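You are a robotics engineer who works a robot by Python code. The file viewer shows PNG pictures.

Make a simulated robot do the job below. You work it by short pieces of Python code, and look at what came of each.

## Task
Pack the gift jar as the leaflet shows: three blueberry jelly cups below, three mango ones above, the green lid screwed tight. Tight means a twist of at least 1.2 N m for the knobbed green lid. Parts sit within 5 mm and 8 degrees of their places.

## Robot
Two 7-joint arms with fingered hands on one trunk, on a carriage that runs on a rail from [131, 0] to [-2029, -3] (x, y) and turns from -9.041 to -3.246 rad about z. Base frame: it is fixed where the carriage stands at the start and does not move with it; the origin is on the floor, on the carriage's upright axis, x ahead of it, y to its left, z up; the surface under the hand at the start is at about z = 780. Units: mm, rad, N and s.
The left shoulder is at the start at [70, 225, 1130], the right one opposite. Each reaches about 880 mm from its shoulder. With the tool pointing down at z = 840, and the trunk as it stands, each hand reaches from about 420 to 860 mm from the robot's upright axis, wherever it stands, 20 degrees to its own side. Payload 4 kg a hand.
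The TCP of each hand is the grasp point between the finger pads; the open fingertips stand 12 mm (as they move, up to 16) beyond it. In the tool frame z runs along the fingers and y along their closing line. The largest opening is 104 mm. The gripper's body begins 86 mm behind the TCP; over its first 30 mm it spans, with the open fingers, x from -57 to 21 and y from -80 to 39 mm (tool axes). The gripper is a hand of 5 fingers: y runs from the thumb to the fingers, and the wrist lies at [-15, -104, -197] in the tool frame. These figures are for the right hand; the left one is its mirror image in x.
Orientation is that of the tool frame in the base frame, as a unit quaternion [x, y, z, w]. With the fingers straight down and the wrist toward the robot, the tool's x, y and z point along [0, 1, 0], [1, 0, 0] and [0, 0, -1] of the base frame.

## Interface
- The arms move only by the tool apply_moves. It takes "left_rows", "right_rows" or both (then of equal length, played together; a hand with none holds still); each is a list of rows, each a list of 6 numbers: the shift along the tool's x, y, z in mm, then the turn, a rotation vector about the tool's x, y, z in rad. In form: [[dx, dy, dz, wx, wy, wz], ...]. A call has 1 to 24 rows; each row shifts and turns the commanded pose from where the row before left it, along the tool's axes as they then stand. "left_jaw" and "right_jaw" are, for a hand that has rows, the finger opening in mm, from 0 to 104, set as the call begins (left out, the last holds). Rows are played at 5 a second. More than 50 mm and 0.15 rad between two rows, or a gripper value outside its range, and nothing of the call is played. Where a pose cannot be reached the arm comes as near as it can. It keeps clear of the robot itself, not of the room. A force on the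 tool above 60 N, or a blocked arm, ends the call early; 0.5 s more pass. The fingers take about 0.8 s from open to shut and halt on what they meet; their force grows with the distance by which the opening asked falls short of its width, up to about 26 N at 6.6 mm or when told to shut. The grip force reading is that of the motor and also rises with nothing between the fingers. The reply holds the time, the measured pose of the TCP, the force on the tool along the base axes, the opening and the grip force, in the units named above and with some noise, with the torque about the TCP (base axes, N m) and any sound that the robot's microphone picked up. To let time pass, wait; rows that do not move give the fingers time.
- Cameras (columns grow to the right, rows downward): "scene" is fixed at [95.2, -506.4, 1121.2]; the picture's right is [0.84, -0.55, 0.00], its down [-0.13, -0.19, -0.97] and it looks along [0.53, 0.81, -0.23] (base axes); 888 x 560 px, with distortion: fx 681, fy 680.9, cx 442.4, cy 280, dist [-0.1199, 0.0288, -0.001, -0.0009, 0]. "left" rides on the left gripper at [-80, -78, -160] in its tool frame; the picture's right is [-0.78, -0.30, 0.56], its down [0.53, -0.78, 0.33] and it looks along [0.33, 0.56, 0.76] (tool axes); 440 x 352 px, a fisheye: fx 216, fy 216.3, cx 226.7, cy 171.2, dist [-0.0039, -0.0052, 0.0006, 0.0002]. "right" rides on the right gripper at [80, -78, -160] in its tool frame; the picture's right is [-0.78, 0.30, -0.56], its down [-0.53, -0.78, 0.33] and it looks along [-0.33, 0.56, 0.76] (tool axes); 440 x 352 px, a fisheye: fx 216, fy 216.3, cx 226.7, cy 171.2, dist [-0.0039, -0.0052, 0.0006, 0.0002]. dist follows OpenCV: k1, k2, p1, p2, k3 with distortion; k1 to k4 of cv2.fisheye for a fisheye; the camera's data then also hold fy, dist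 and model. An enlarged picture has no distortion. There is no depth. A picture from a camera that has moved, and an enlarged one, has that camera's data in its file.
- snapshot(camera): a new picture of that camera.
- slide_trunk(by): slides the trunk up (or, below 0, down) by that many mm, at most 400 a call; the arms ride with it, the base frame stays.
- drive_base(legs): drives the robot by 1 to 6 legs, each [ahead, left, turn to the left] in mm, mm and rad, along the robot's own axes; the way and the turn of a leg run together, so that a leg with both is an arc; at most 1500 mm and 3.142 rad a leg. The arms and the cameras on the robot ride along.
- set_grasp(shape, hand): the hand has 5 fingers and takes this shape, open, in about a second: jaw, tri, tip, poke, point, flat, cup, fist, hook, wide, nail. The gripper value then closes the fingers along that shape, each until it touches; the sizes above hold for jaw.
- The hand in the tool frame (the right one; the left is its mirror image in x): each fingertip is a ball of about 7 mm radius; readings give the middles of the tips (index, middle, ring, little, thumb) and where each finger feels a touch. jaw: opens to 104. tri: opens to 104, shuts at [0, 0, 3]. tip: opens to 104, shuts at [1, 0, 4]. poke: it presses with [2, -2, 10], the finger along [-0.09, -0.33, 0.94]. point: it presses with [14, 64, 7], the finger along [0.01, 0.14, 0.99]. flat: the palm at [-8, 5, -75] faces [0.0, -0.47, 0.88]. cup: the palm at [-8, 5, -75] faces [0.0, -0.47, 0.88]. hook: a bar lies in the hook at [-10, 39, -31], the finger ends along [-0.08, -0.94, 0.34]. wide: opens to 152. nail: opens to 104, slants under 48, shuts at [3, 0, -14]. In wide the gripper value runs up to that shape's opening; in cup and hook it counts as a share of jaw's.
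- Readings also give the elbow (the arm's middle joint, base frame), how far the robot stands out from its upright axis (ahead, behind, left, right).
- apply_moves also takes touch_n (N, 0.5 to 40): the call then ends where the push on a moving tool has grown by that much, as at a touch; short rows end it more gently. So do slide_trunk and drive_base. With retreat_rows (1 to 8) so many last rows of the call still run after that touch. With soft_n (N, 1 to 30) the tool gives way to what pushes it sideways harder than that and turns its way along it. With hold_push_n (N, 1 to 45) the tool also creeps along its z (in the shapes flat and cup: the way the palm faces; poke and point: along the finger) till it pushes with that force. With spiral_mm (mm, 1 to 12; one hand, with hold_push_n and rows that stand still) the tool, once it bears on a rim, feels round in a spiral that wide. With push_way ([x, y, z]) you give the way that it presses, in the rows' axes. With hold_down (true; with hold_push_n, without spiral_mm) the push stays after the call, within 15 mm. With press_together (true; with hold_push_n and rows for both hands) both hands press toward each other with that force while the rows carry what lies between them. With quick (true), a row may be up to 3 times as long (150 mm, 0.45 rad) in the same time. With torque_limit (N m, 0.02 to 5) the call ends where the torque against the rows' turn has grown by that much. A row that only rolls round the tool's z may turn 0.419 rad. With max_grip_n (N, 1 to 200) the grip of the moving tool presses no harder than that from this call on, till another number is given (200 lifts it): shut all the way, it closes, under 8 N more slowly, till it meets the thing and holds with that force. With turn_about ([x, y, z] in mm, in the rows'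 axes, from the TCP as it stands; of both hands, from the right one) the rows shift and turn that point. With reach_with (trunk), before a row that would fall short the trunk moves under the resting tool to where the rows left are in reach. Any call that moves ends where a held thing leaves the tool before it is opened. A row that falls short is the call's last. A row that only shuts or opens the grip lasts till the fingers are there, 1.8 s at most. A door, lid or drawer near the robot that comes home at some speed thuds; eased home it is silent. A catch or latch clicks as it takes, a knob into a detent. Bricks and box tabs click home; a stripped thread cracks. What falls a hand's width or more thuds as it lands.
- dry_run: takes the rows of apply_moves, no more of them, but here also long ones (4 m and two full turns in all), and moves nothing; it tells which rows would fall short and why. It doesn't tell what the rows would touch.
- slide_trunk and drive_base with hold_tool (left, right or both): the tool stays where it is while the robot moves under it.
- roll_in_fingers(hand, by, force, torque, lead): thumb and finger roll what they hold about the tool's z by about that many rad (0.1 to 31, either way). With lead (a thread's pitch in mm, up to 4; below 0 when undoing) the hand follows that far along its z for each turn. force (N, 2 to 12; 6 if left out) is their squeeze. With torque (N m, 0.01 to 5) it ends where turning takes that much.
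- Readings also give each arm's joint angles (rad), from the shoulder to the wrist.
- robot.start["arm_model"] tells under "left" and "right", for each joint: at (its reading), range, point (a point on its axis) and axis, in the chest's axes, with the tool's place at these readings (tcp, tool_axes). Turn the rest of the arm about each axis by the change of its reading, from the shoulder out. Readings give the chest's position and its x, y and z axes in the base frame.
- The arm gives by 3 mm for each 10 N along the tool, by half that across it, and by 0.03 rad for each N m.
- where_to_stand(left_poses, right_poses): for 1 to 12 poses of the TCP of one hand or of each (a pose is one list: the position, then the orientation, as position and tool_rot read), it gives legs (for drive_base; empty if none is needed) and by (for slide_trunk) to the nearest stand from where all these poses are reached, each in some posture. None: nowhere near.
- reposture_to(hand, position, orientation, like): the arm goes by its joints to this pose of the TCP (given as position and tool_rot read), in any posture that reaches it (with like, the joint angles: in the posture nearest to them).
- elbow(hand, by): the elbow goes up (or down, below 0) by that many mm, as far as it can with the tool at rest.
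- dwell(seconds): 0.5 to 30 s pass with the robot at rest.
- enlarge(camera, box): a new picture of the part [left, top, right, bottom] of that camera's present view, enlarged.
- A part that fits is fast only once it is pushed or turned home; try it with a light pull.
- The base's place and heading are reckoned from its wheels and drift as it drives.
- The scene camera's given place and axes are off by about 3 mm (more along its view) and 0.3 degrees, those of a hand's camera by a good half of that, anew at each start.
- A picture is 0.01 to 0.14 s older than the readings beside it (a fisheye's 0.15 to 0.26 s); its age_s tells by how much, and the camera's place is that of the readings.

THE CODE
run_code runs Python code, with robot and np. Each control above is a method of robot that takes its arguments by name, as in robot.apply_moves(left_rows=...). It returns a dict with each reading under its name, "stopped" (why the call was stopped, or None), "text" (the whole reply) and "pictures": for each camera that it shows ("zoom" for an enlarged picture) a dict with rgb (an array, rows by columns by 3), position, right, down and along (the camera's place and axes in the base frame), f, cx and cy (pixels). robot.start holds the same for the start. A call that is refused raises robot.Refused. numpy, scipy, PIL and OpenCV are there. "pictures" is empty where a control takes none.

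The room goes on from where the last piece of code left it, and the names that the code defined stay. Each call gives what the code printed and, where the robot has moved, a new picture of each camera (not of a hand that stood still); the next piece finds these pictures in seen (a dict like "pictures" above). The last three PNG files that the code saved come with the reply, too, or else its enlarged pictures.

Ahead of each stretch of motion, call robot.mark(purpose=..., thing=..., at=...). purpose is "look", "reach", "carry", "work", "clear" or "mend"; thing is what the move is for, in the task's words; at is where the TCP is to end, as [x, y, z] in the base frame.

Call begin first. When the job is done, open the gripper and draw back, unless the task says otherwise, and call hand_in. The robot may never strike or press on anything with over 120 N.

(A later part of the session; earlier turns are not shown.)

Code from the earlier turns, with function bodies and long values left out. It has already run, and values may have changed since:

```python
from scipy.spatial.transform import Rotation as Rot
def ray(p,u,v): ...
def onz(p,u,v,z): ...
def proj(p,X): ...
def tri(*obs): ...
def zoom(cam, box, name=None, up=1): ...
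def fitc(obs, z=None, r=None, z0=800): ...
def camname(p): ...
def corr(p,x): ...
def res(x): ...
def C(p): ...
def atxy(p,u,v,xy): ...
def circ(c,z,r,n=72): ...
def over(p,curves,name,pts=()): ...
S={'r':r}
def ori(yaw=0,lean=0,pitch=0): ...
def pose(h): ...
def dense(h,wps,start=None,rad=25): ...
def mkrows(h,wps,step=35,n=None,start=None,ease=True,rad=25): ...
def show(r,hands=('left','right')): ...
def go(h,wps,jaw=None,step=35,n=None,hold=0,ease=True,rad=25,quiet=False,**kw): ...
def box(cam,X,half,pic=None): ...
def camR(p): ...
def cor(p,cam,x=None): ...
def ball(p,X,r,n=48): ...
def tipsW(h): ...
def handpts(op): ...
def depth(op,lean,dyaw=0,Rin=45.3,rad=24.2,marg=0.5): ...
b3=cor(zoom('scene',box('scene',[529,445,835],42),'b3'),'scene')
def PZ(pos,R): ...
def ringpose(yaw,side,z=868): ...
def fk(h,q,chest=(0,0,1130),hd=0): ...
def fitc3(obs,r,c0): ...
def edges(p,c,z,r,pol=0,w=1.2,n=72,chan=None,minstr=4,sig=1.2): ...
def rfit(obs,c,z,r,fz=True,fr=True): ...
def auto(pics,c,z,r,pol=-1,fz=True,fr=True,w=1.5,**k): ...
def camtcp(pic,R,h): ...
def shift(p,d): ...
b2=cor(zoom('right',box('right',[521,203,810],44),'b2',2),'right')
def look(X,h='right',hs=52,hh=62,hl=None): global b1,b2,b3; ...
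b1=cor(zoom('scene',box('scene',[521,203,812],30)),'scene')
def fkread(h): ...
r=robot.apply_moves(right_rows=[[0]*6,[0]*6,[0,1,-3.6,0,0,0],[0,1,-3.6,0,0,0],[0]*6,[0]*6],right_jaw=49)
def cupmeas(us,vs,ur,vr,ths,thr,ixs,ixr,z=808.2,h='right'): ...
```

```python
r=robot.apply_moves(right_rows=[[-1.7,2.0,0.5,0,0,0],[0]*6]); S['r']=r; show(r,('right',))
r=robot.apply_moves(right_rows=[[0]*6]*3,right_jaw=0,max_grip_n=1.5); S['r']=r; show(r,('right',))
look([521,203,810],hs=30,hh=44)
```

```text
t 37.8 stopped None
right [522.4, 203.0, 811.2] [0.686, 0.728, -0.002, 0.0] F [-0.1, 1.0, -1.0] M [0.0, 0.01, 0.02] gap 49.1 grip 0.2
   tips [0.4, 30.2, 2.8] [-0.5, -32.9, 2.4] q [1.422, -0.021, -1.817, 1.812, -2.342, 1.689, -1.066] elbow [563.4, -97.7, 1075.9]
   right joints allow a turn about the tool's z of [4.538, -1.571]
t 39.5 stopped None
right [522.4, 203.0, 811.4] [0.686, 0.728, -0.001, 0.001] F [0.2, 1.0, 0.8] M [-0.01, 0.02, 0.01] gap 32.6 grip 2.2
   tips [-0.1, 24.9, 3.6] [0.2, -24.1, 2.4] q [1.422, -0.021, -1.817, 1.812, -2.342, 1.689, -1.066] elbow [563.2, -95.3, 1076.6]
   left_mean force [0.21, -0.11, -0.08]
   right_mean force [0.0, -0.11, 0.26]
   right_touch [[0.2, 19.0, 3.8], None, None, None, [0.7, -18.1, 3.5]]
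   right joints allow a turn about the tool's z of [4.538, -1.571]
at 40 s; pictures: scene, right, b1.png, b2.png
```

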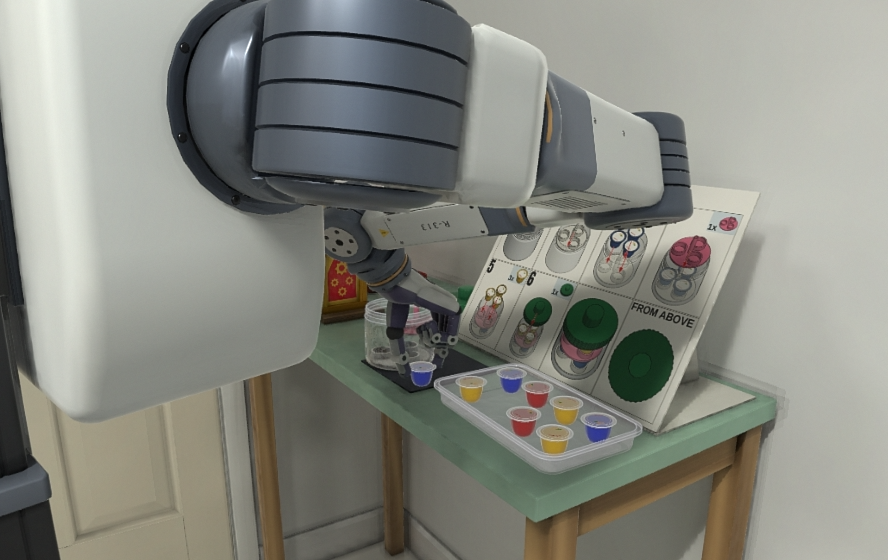

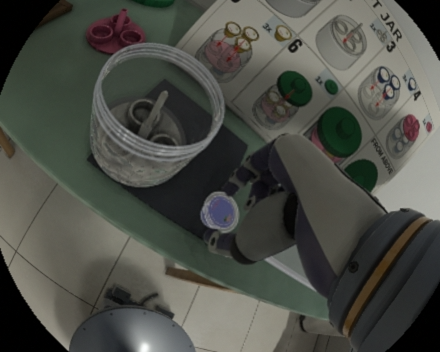

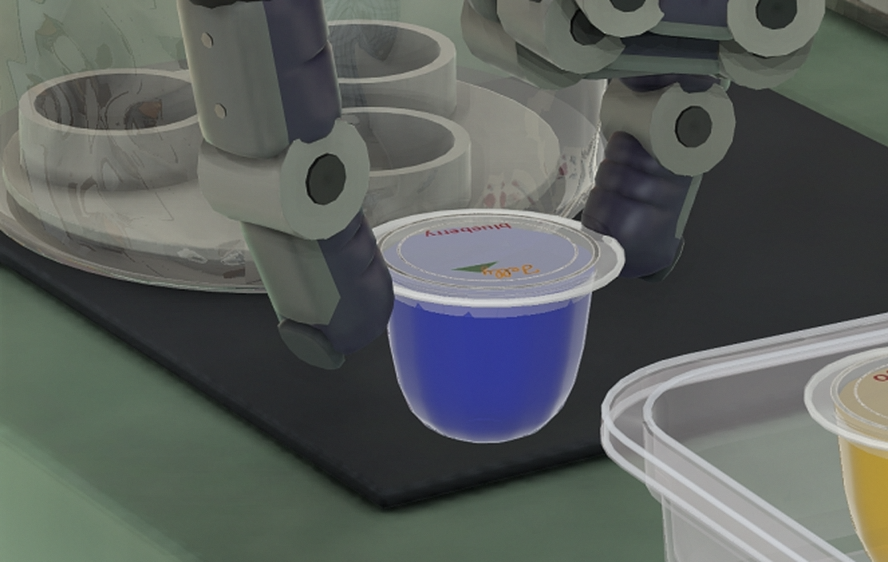

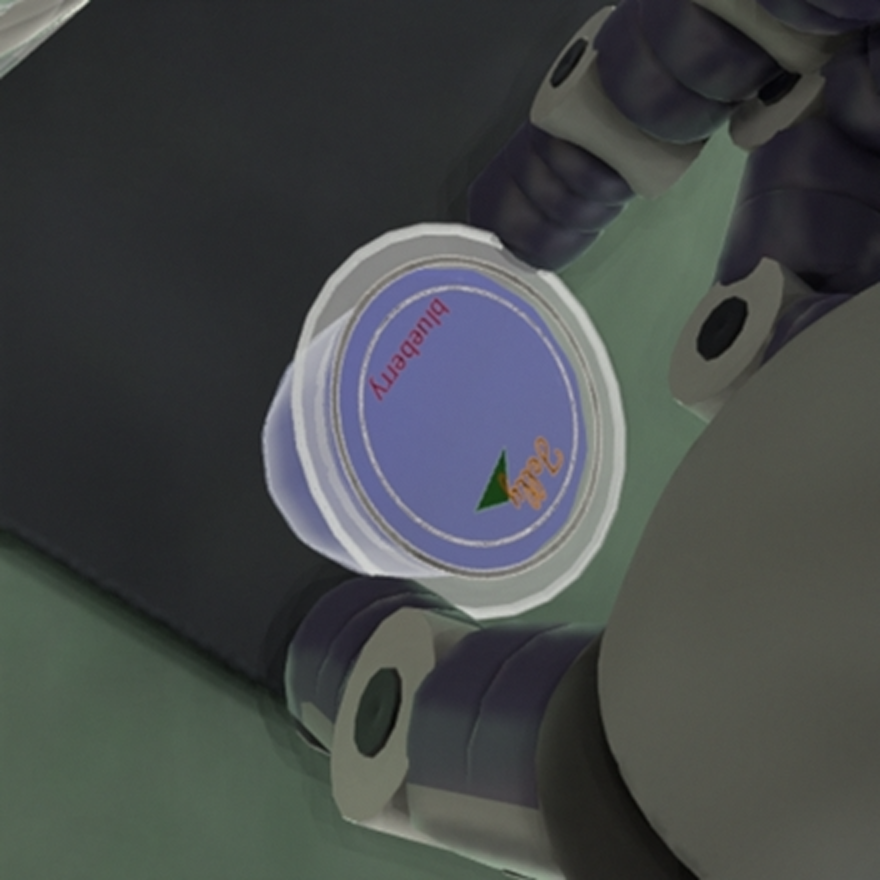

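```python
robot.mark(purpose='carry',thing='blueberry jelly cup',at=[550,277.3,868])
r=robot.apply_moves(right_rows=[[0,0,-4,0,0,0],[0,0,-7,0,0,0],[0,0,-7,0,0,0]]); S['r']=r; show(r,('right',))
look([524,203,826],hs=30,hh=44)
```

```text
t 40.5 stopped None
right [523.7, 202.9, 829.2] [0.686, 0.728, -0.001, 0.001] F [-0.2, 0.4, -0.7] M [0.0, 0.01, 0.0] gap 32.5 grip 1.4
   tips [-0.1, 24.9, 3.6] [0.2, -24.1, 2.4] q [1.452, -0.016, -1.787, 1.831, -2.309, 1.712, -1.075] elbow [567.9, -98.8, 1087.2]
   right_touch [[0.4, 19.8, 3.3], None, None, None, [-0.3, -18.3, 3.7]]
   right joints allow a turn about the tool's z of [4.538, -1.571]
at 40 s; pictures: scene, right, b1.png, b2.png
```

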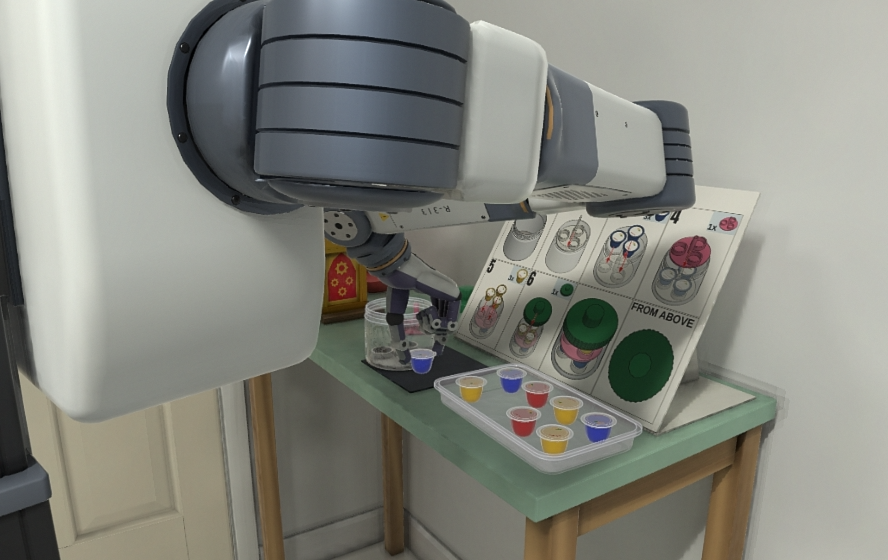

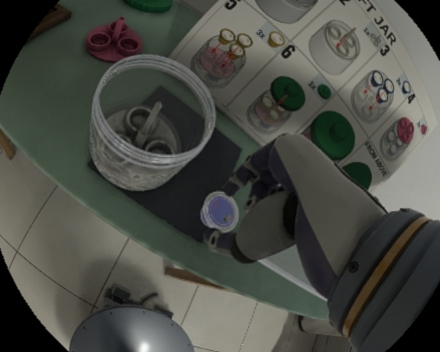

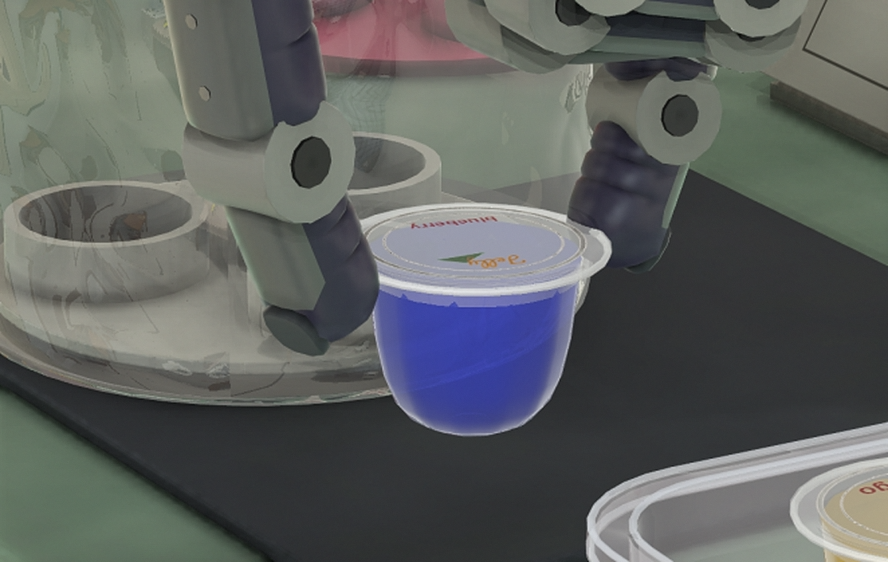

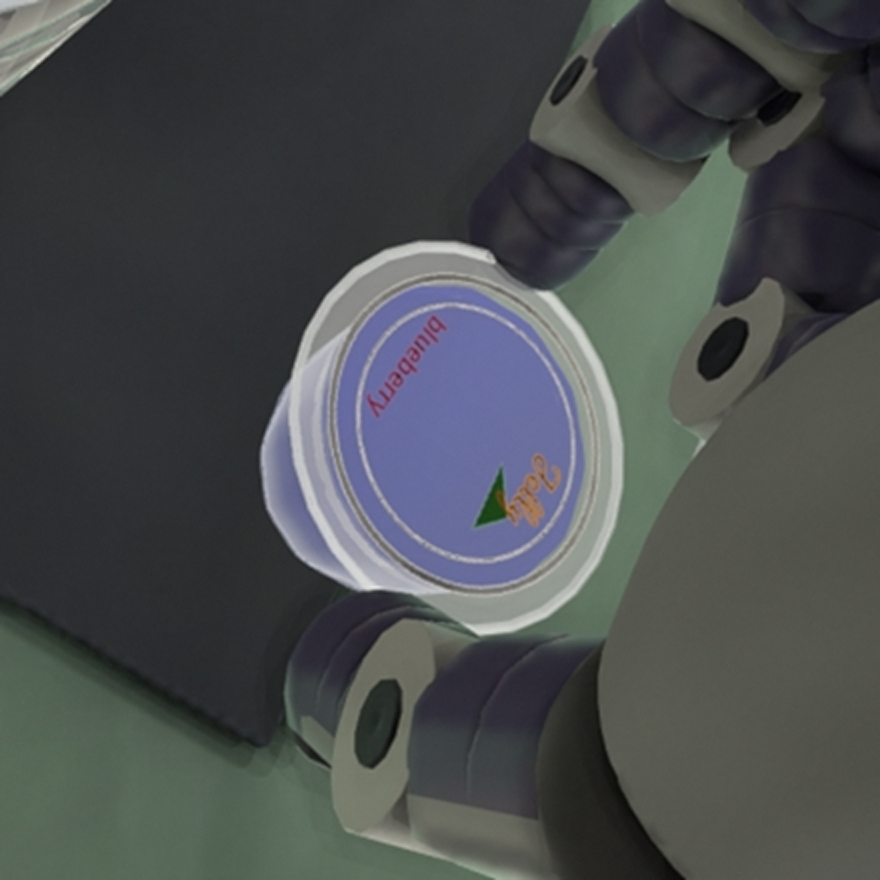

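```python
p,R=pose('right')
wp=[([p[0]+2,p[1]+4,885],R),([536,240,914],R),([548.3,277.5,910],R),([548.3,277.5,878],R)]
r=go('right',wp,step=18,rad=14,hold=2)
look([550,285,840],hs=44,hh=66,hl=48)
```

```text
t 43.1 stopped None
right [547.3, 276.6, 878.2] [0.686, 0.728, -0.001, 0.001] F [0.0, 0.6, 0.2] M [0.0, -0.02, -0.02] gap 32.5 grip 2.1
   tips [-0.1, 24.9, 3.6] [0.2, -24.1, 2.4] q [1.513, -0.178, -1.681, 1.538, -2.234, 1.688, -1.244] elbow [544.2, -47.1, 1111.6]
   left_mean force [0.09, 0.0, 0.4]
   right_mean force [0.13, 0.58, -0.11]
   right_touch [[0.7, 19.7, 3.7], None, None, None, [-0.2, -18.1, 3.9]]
   right joints allow a turn about the tool's z of [0.524, -1.396]
at 43 s; pictures: scene, right, b1.png, b2.png, b3.png
```

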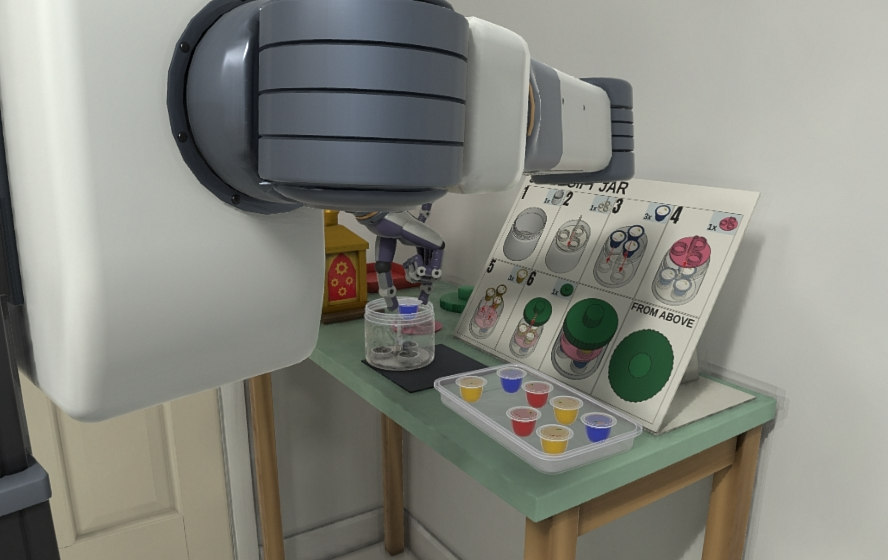

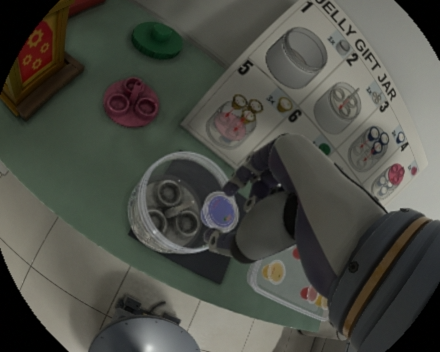

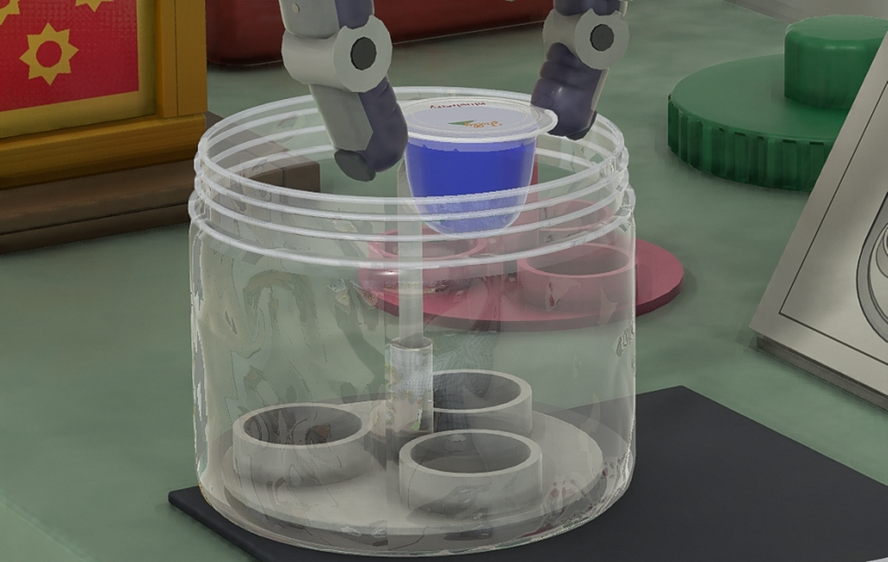

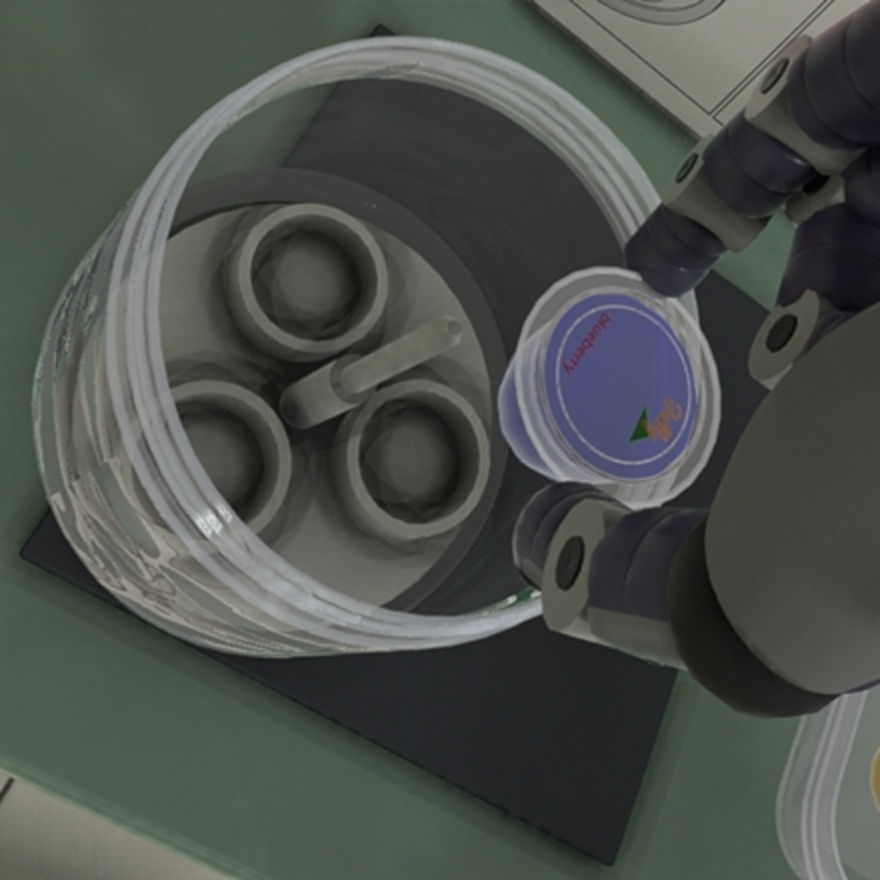

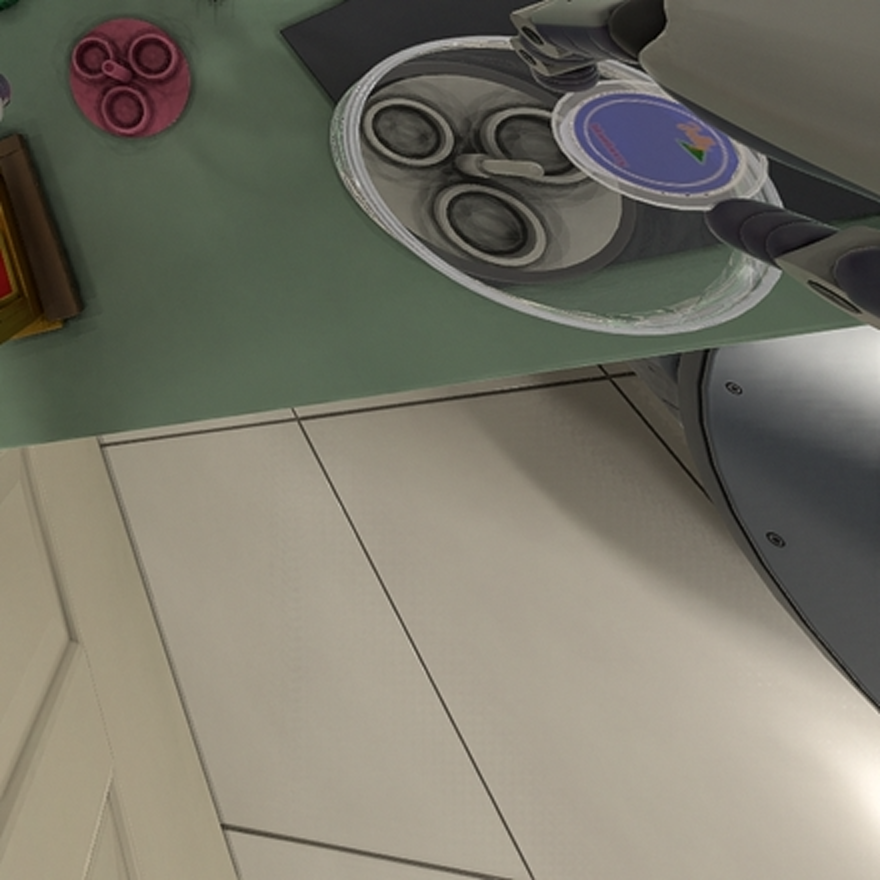

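```python
ZR=797.6
RS=np.array([auto([b1],onz(b1,u,v,ZR),ZR,15.9,fz=False,fr=False,w=1.5)[0] for u,v in[(471,454),(301,429),(465,393)]]); print(RS,RS.mean(0))
RR=np.array([auto([b2],onz(b2,u,v,ZR),ZR,15.9,fz=False,fr=False,w=1.5)[0] for u,v in[(418,458),(215,462),(313,278)]]); print(RR,RR-RS)
RL=np.array([auto([b3],onz(b3,u,v,ZR),ZR,15.9,fz=False,fr=False,w=1.5)[0] for u,v in[(543,146),(490,225),(409,132)]]); print(RL,RL-RS)
B2=shift(b2,(RS-RR)[[0,2]].mean(0)[:2]); B3=shift(b3,(RS-RL)[1:].mean(0)[:2])
print('pin',tri((B2,452,327),(B3,533,169)))
X,e=tri((b1,471,119),(B2,618,388),(B3,660,145)); print(X,e)
fl=auto([b1,B2,B3],X,X[2],19.3,w=1.2); print('flange',fl,'ring-flange',RS[0,:2]-fl[0][:2])
print(fitc3([(q,edges(q,fl[0],fl[0][2],19.3,-1,1.0)) for q in(b1,B2,B3)],19.3,fl[0][:3]))
print('bottom',atxy(b1,470,238,fl[0][:2]))
jr=auto([B2,B3],[549.6,301.3],863.3,47.6,fz=False,w=1.5);print('jar',jr)
th,e1=tri((b1,378,146),(B2,567,538)); ix,e2=tri((b1,560,113),(B2,668,257)); print(th,ix,e1,e2,[np.linalg.norm(t[:2]-jr[0][:2]) for t in(th,ix)])
over(b1,[circ(x,x[2],x[3]) for x in list(RS)+[fl[0],jr[0]]],'o1')
over(B2,[circ(x,x[2],x[3]) for x in list(RS)+[fl[0],jr[0]]],'o2')
over(B3,[circ(x,x[2],x[3]) for x in list(RS)+[fl[0],jr[0]]],'o3')
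```

```text
[[551.1  277.68 797.6   15.9 ]
 [528.68 313.97 797.6   15.9 ]
 [570.92 315.26 797.6   15.9 ]] [550.23 302.3  797.6   15.9 ]
[[550.37 277.18 797.6   15.9 ]
 [527.75 313.65 797.6   15.9 ]
 [570.69 314.96 797.6   15.9 ]] [[-0.73 -0.5   0.    0.  ]
 [-0.93 -0.32  0.    0.  ]
 [-0.23 -0.3   0.    0.  ]]
[[550.58 276.   797.6   15.9 ]
 [527.82 312.64 797.6   15.9 ]
 [570.88 314.12 797.6   15.9 ]] [[-0.52 -1.68  0.    0.  ]
 [-0.86 -1.33  0.    0.  ]
 [-0.03 -1.13  0.    0.  ]]
pin (array([550.24, 302.38, 858.69]), [0.08, 0.08])
[550.41 276.82 874.09] [1.09, 1.01, 1.04]
flange (array([551.22, 277.39, 873.97,  19.39]), 0.09, 166) ring-flange [-0.12  0.29]
(array([551.17, 277.46, 874.08]), array([ 0.93, -0.18]), 0.25)
bottom [551.38 277.29 847.08]
jar (array([549.39, 302.03, 863.3 ,  47.79]), 0.24, 50)
[526.76 274.84 871.91] [576.05 278.27 872.14] [0.67, 0.67] [0.92, 0.92] [np.float64(35.37881740596778), np.float64(35.70656585797638)]
at 43 s; pictures: o1.png, o2.png, o3.png
```

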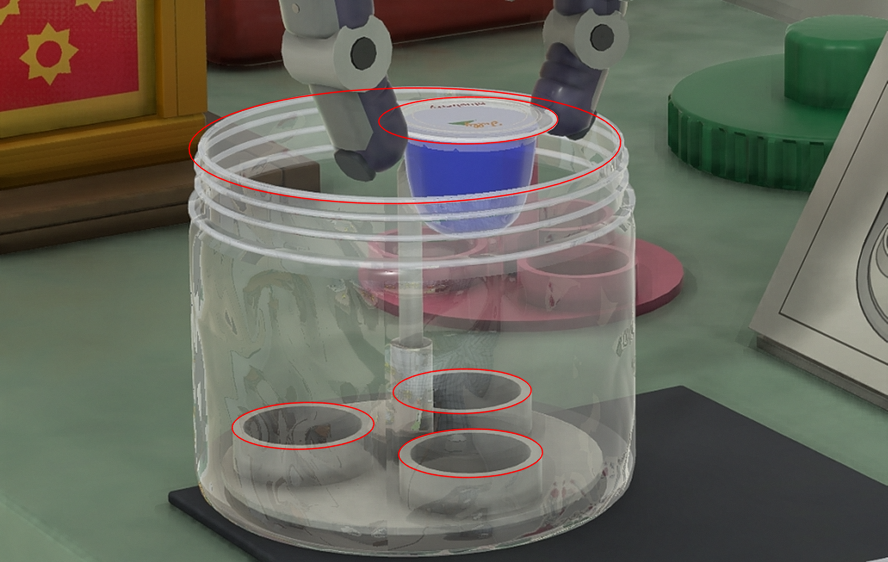

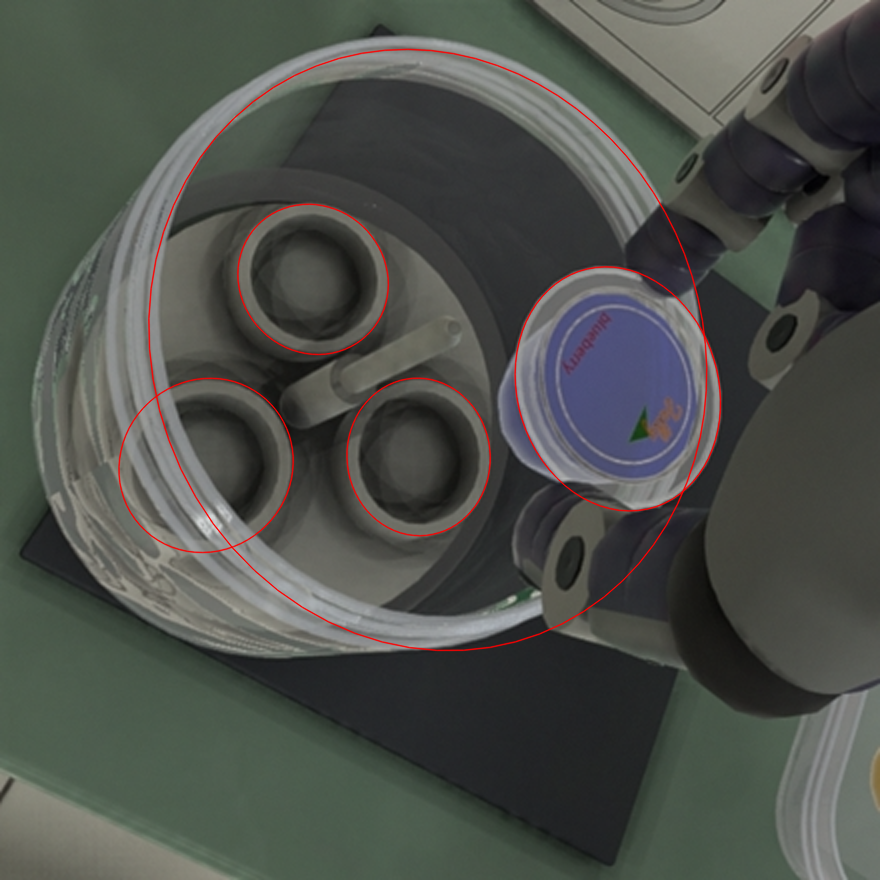

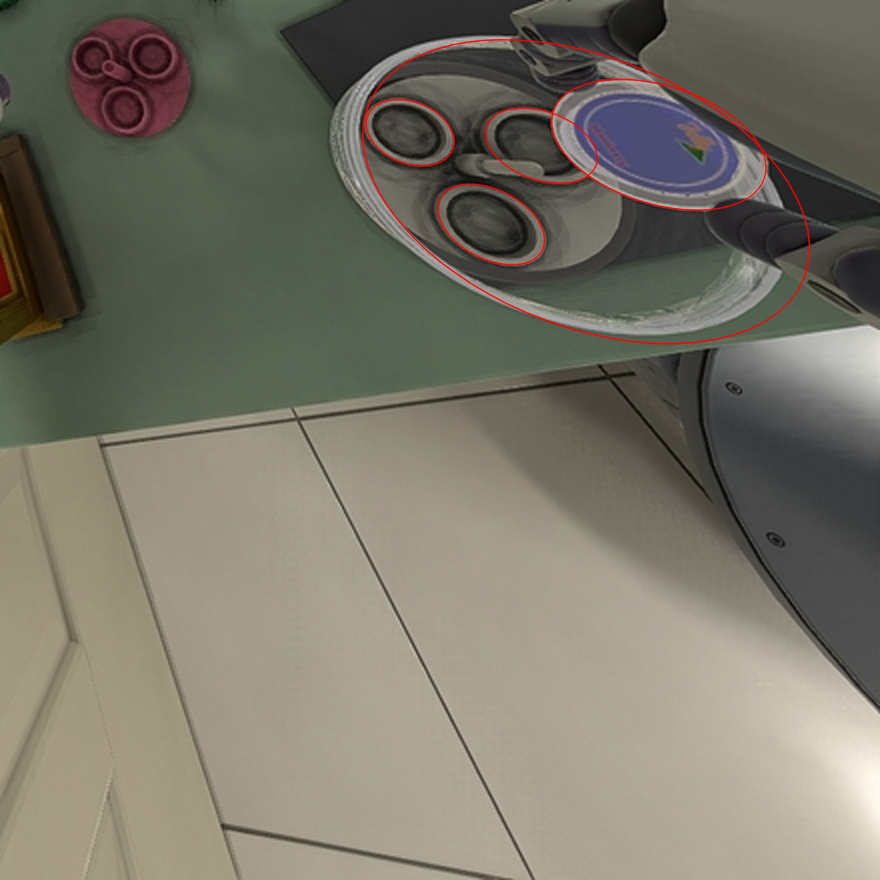

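```python
o=[(B2,[(400,38),(500,55),(580,105),(655,195),(300,58),(230,100)]),(b1,[(197,148),(626,148),(412,87),(300,97),(520,97)]),(B3,[(640,336),(560,322),(730,320),(480,36)])]
print(rfit(o,[550,302],863,47.6)); print(rfit(o,[550,302],863,47.6,fr=False))
x=rfit(o,[550,302],863,47.6)[0]
print(rfit([(B2,[(160,330),(178,440),(232,520),(330,590),(420,612)])],x,x[2],45.3,fz=False))
over(B2,[circ(x,x[2],x[3]),circ(x,x[2],45.3)],'o2')
over(b1,[circ(x,x[2],x[3])],'o1')
print([np.linalg.norm(t[:2]-x[:2]) for t in(th,ix)], np.linalg.norm(fl[0][:2]-x[:2]))
```

```text
(array([551.4 , 303.14, 862.63,  48.09]), 0.11, 17)
(array([551.26, 303.81, 862.63,  47.6 ]), 0.12, 17)
(array([550.05, 305.66, 862.63,  44.84]), 0.02, 7)
[np.float64(37.52707982951948), np.float64(35.021061998377796)] 25.75858838991784
at 43 s; pictures: o2.png, o1.png
```

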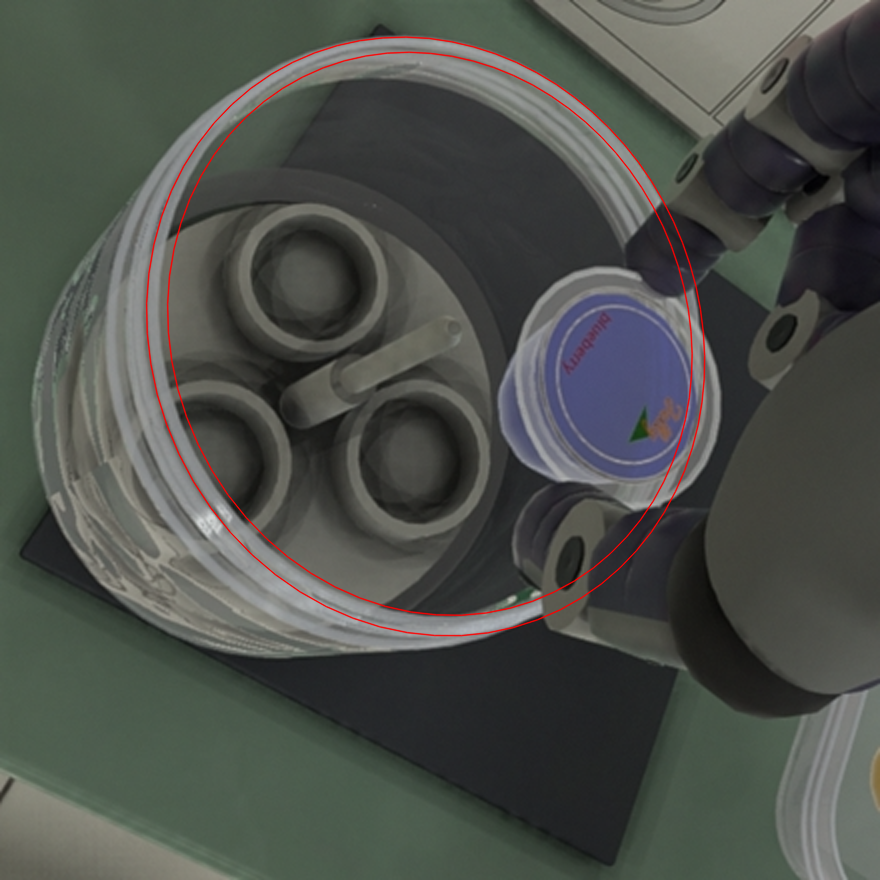

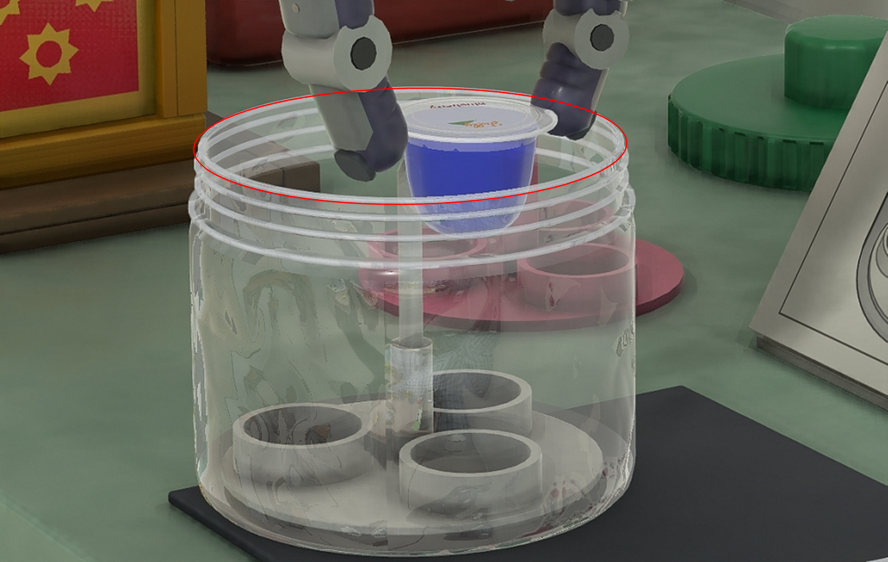

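```python
p,R=pose('right')
Rn=Rot.from_euler('z',-2.5,degrees=True)*R
r=go('right',[(p+[0,1.3,-8.7],Rn)],n=4,hold=2,touch_n=2.5)
def look2(X,hs=40,hh=60):
    global b1,b2,b3
    b1=cor(zoom('scene',box('scene',X,hs),'b1'),'scene')
    b2=cor(zoom('right',box('right',X,hh),'b2',2),'right')
    b3=cor(zoom('left',[372,192,440,272],'b3',2),'left')
look2([550,290,838],44,66)
def regis(q,RS,idx,z=ZR,w=2.0):
    RR=np.array([auto([q],RS[i],z,15.9,fz=False,fr=False,w=w)[0] for i in idx]); d=(RS[idx]-RR)[:,:2]
    print('reg',d.round(2).tolist()); return shift(q,d.mean(0))
def flange(X):
    fl=auto([b1,B2,B3],X,X[2],19.35,w=1.8,fr=False); t=fitc3([(q,edges(q,fl[0],fl[0][2],19.35,-1,1.0)) for q in(b1,B2,B3)],19.35,fl[0][:3])
    print('flange',fl,t); return fl[0]
B2=regis(b2,RS,[0,2]);B3=regis(b3,RS,[1,2])
f=flange(fl[0][:3]+[0,1.3,-8.7])
JC=np.array([551.3,303.7]); PIN=RS.mean(0)[:2]
print('ring-flange',RS[0,:2]-f[:2],'to jar',np.linalg.norm(f[:2]-JC),'to pin',np.linalg.norm(f[:2]-PIN))
over(b1,[circ(x,x[2],x[3]) for x in list(RS)+[f]],'b1')
over(B2,[circ(x,x[2],x[3]) for x in list(RS)+[f]],'b2')
over(B3,[circ(x,x[2],x[3]) for x in list(RS)+[f]],'b3')
```

```text
t 44.5 stopped None
right [547.3, 277.2, 870.3] [0.701, 0.713, -0.001, 0.0] F [0.6, 0.5, 0.7] M [-0.01, -0.01, -0.02] gap 32.5 grip 1.1
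   tips [-0.1, 24.9, 3.6] [0.2, -24.1, 2.4] q [1.497, -0.195, -1.691, 1.51, -2.238, 1.698, -1.211] elbow [542.3, -40.2, 1105.3]
   left_mean force [0.06, -0.12, 0.37]
   right_mean force [0.23, 0.11, -0.39]
   right_touch [[0.4, 20.0, 3.8], None, None, None, [0.5, -17.5, 3.9]]
   right joints allow a turn about the tool's z of [0.524, -1.571]
reg [[1.44, 1.67], [1.03, 1.59]]
reg [[0.01, 0.31], [0.22, 1.3]]
flange (array([551.31, 278.76, 865.25,  19.35]), 0.18, 155) (array([551.37, 278.71, 865.26]), array([ 1.1 , -0.46]), 0.28)
ring-flange [-0.21 -1.08] to jar 24.942356508162444 to pin 23.56844012501781
at 45 s; pictures: scene, right, b1.png, b2.png, b3.png
```

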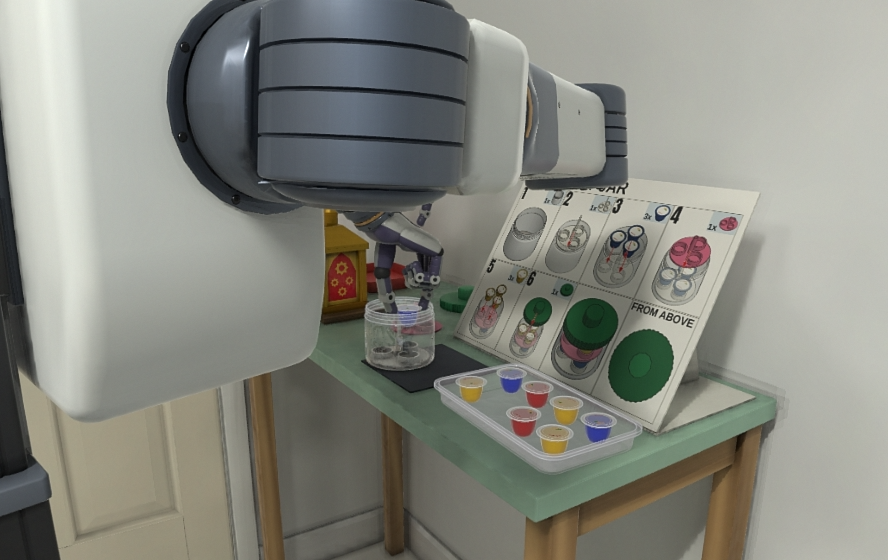

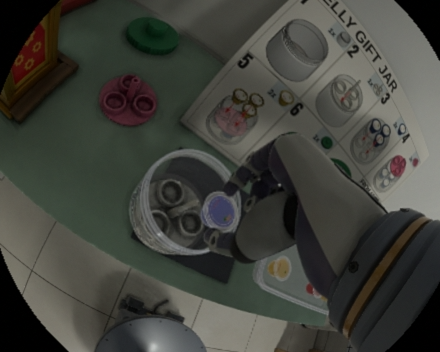

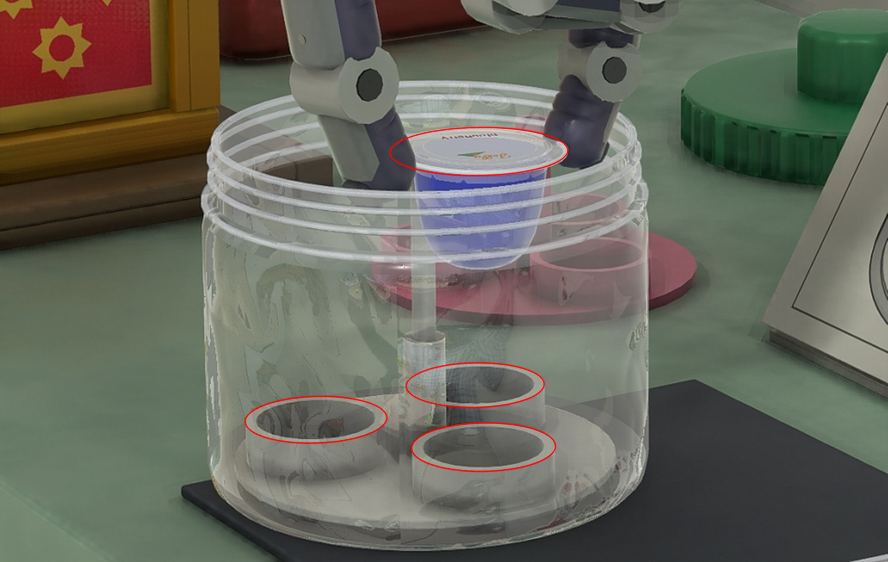

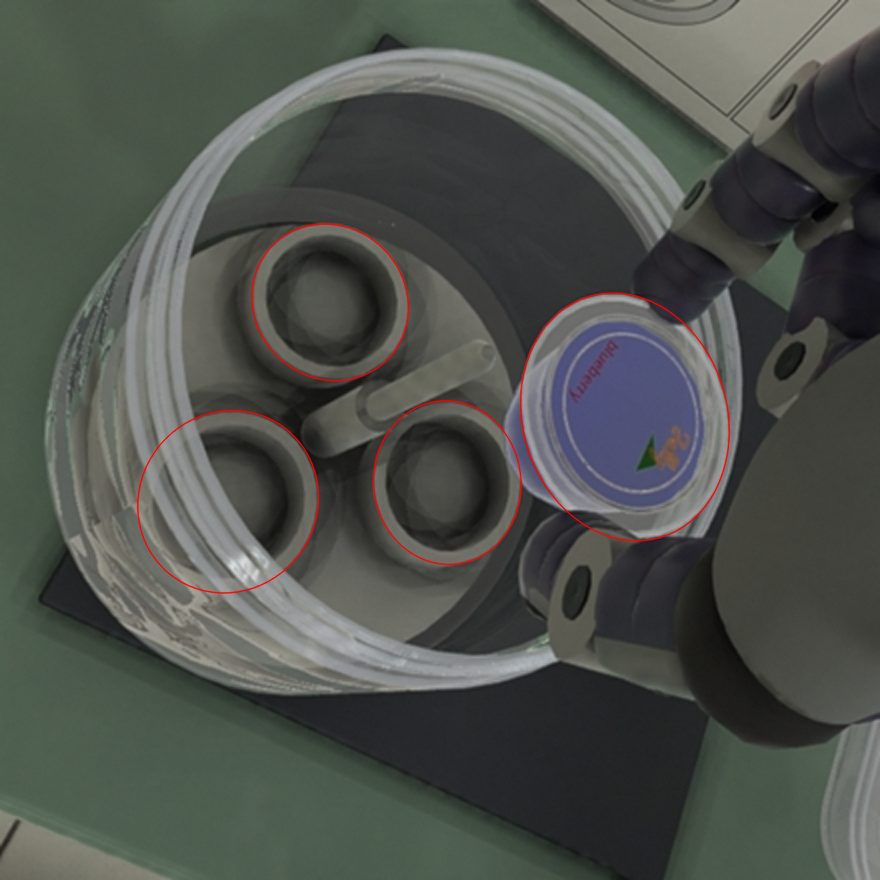

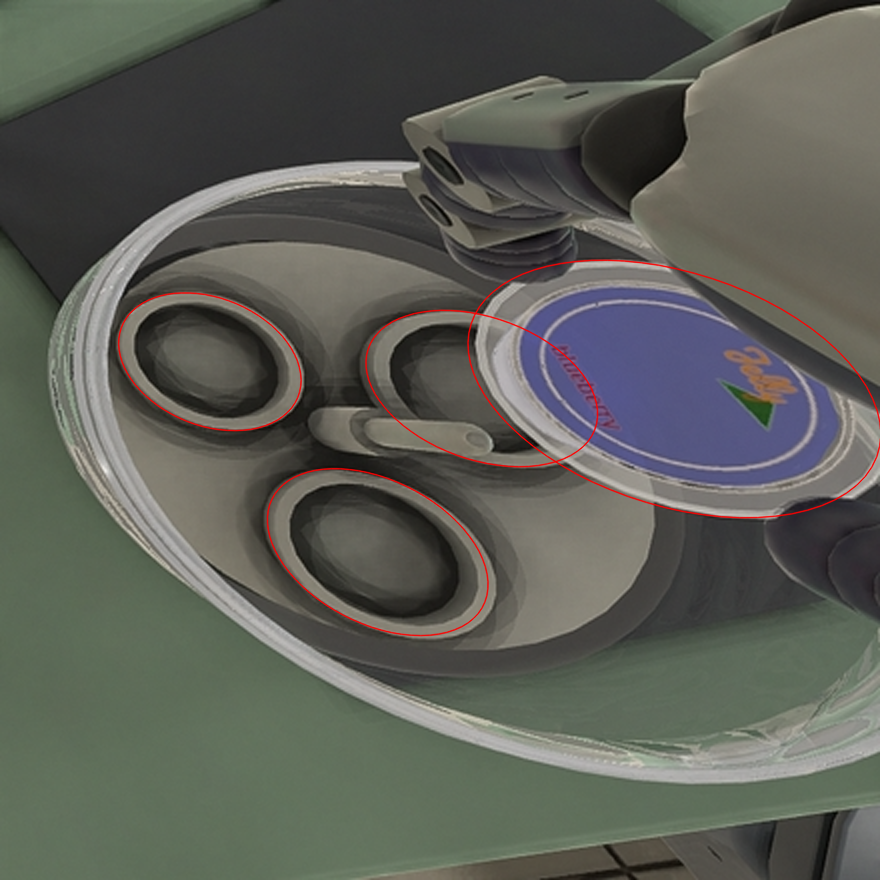

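```python
robot.mark(purpose='clear',thing='blueberry jelly cup',at=[547.3,277.2,870.3])
r=robot.apply_moves(right_rows=[[0]*6]*4,right_jaw=41); S['r']=r; show(r,('right',))
look2([550,290,828],44,66)
```

```text
t 46.1 stopped None
right [547.6, 277.3, 869.8] [0.701, 0.713, -0.001, 0.0] F [0.2, 0.6, 0.3] M [-0.02, -0.03, 0.02] gap 39.8 grip 0.0
   tips [0.0, 29.9, 3.9] [0.1, -29.4, 2.7] q [1.497, -0.195, -1.693, 1.51, -2.238, 1.696, -1.211] elbow [542.3, -40.2, 1105.3]
   left_mean force [0.14, 0.13, 0.02]
   right_mean force [-0.01, 0.07, 0.29]
   right joints allow a turn about the tool's z of [0.524, -1.571]
at 46 s; pictures: scene, right, b1.png, b2.png, b3.png
```

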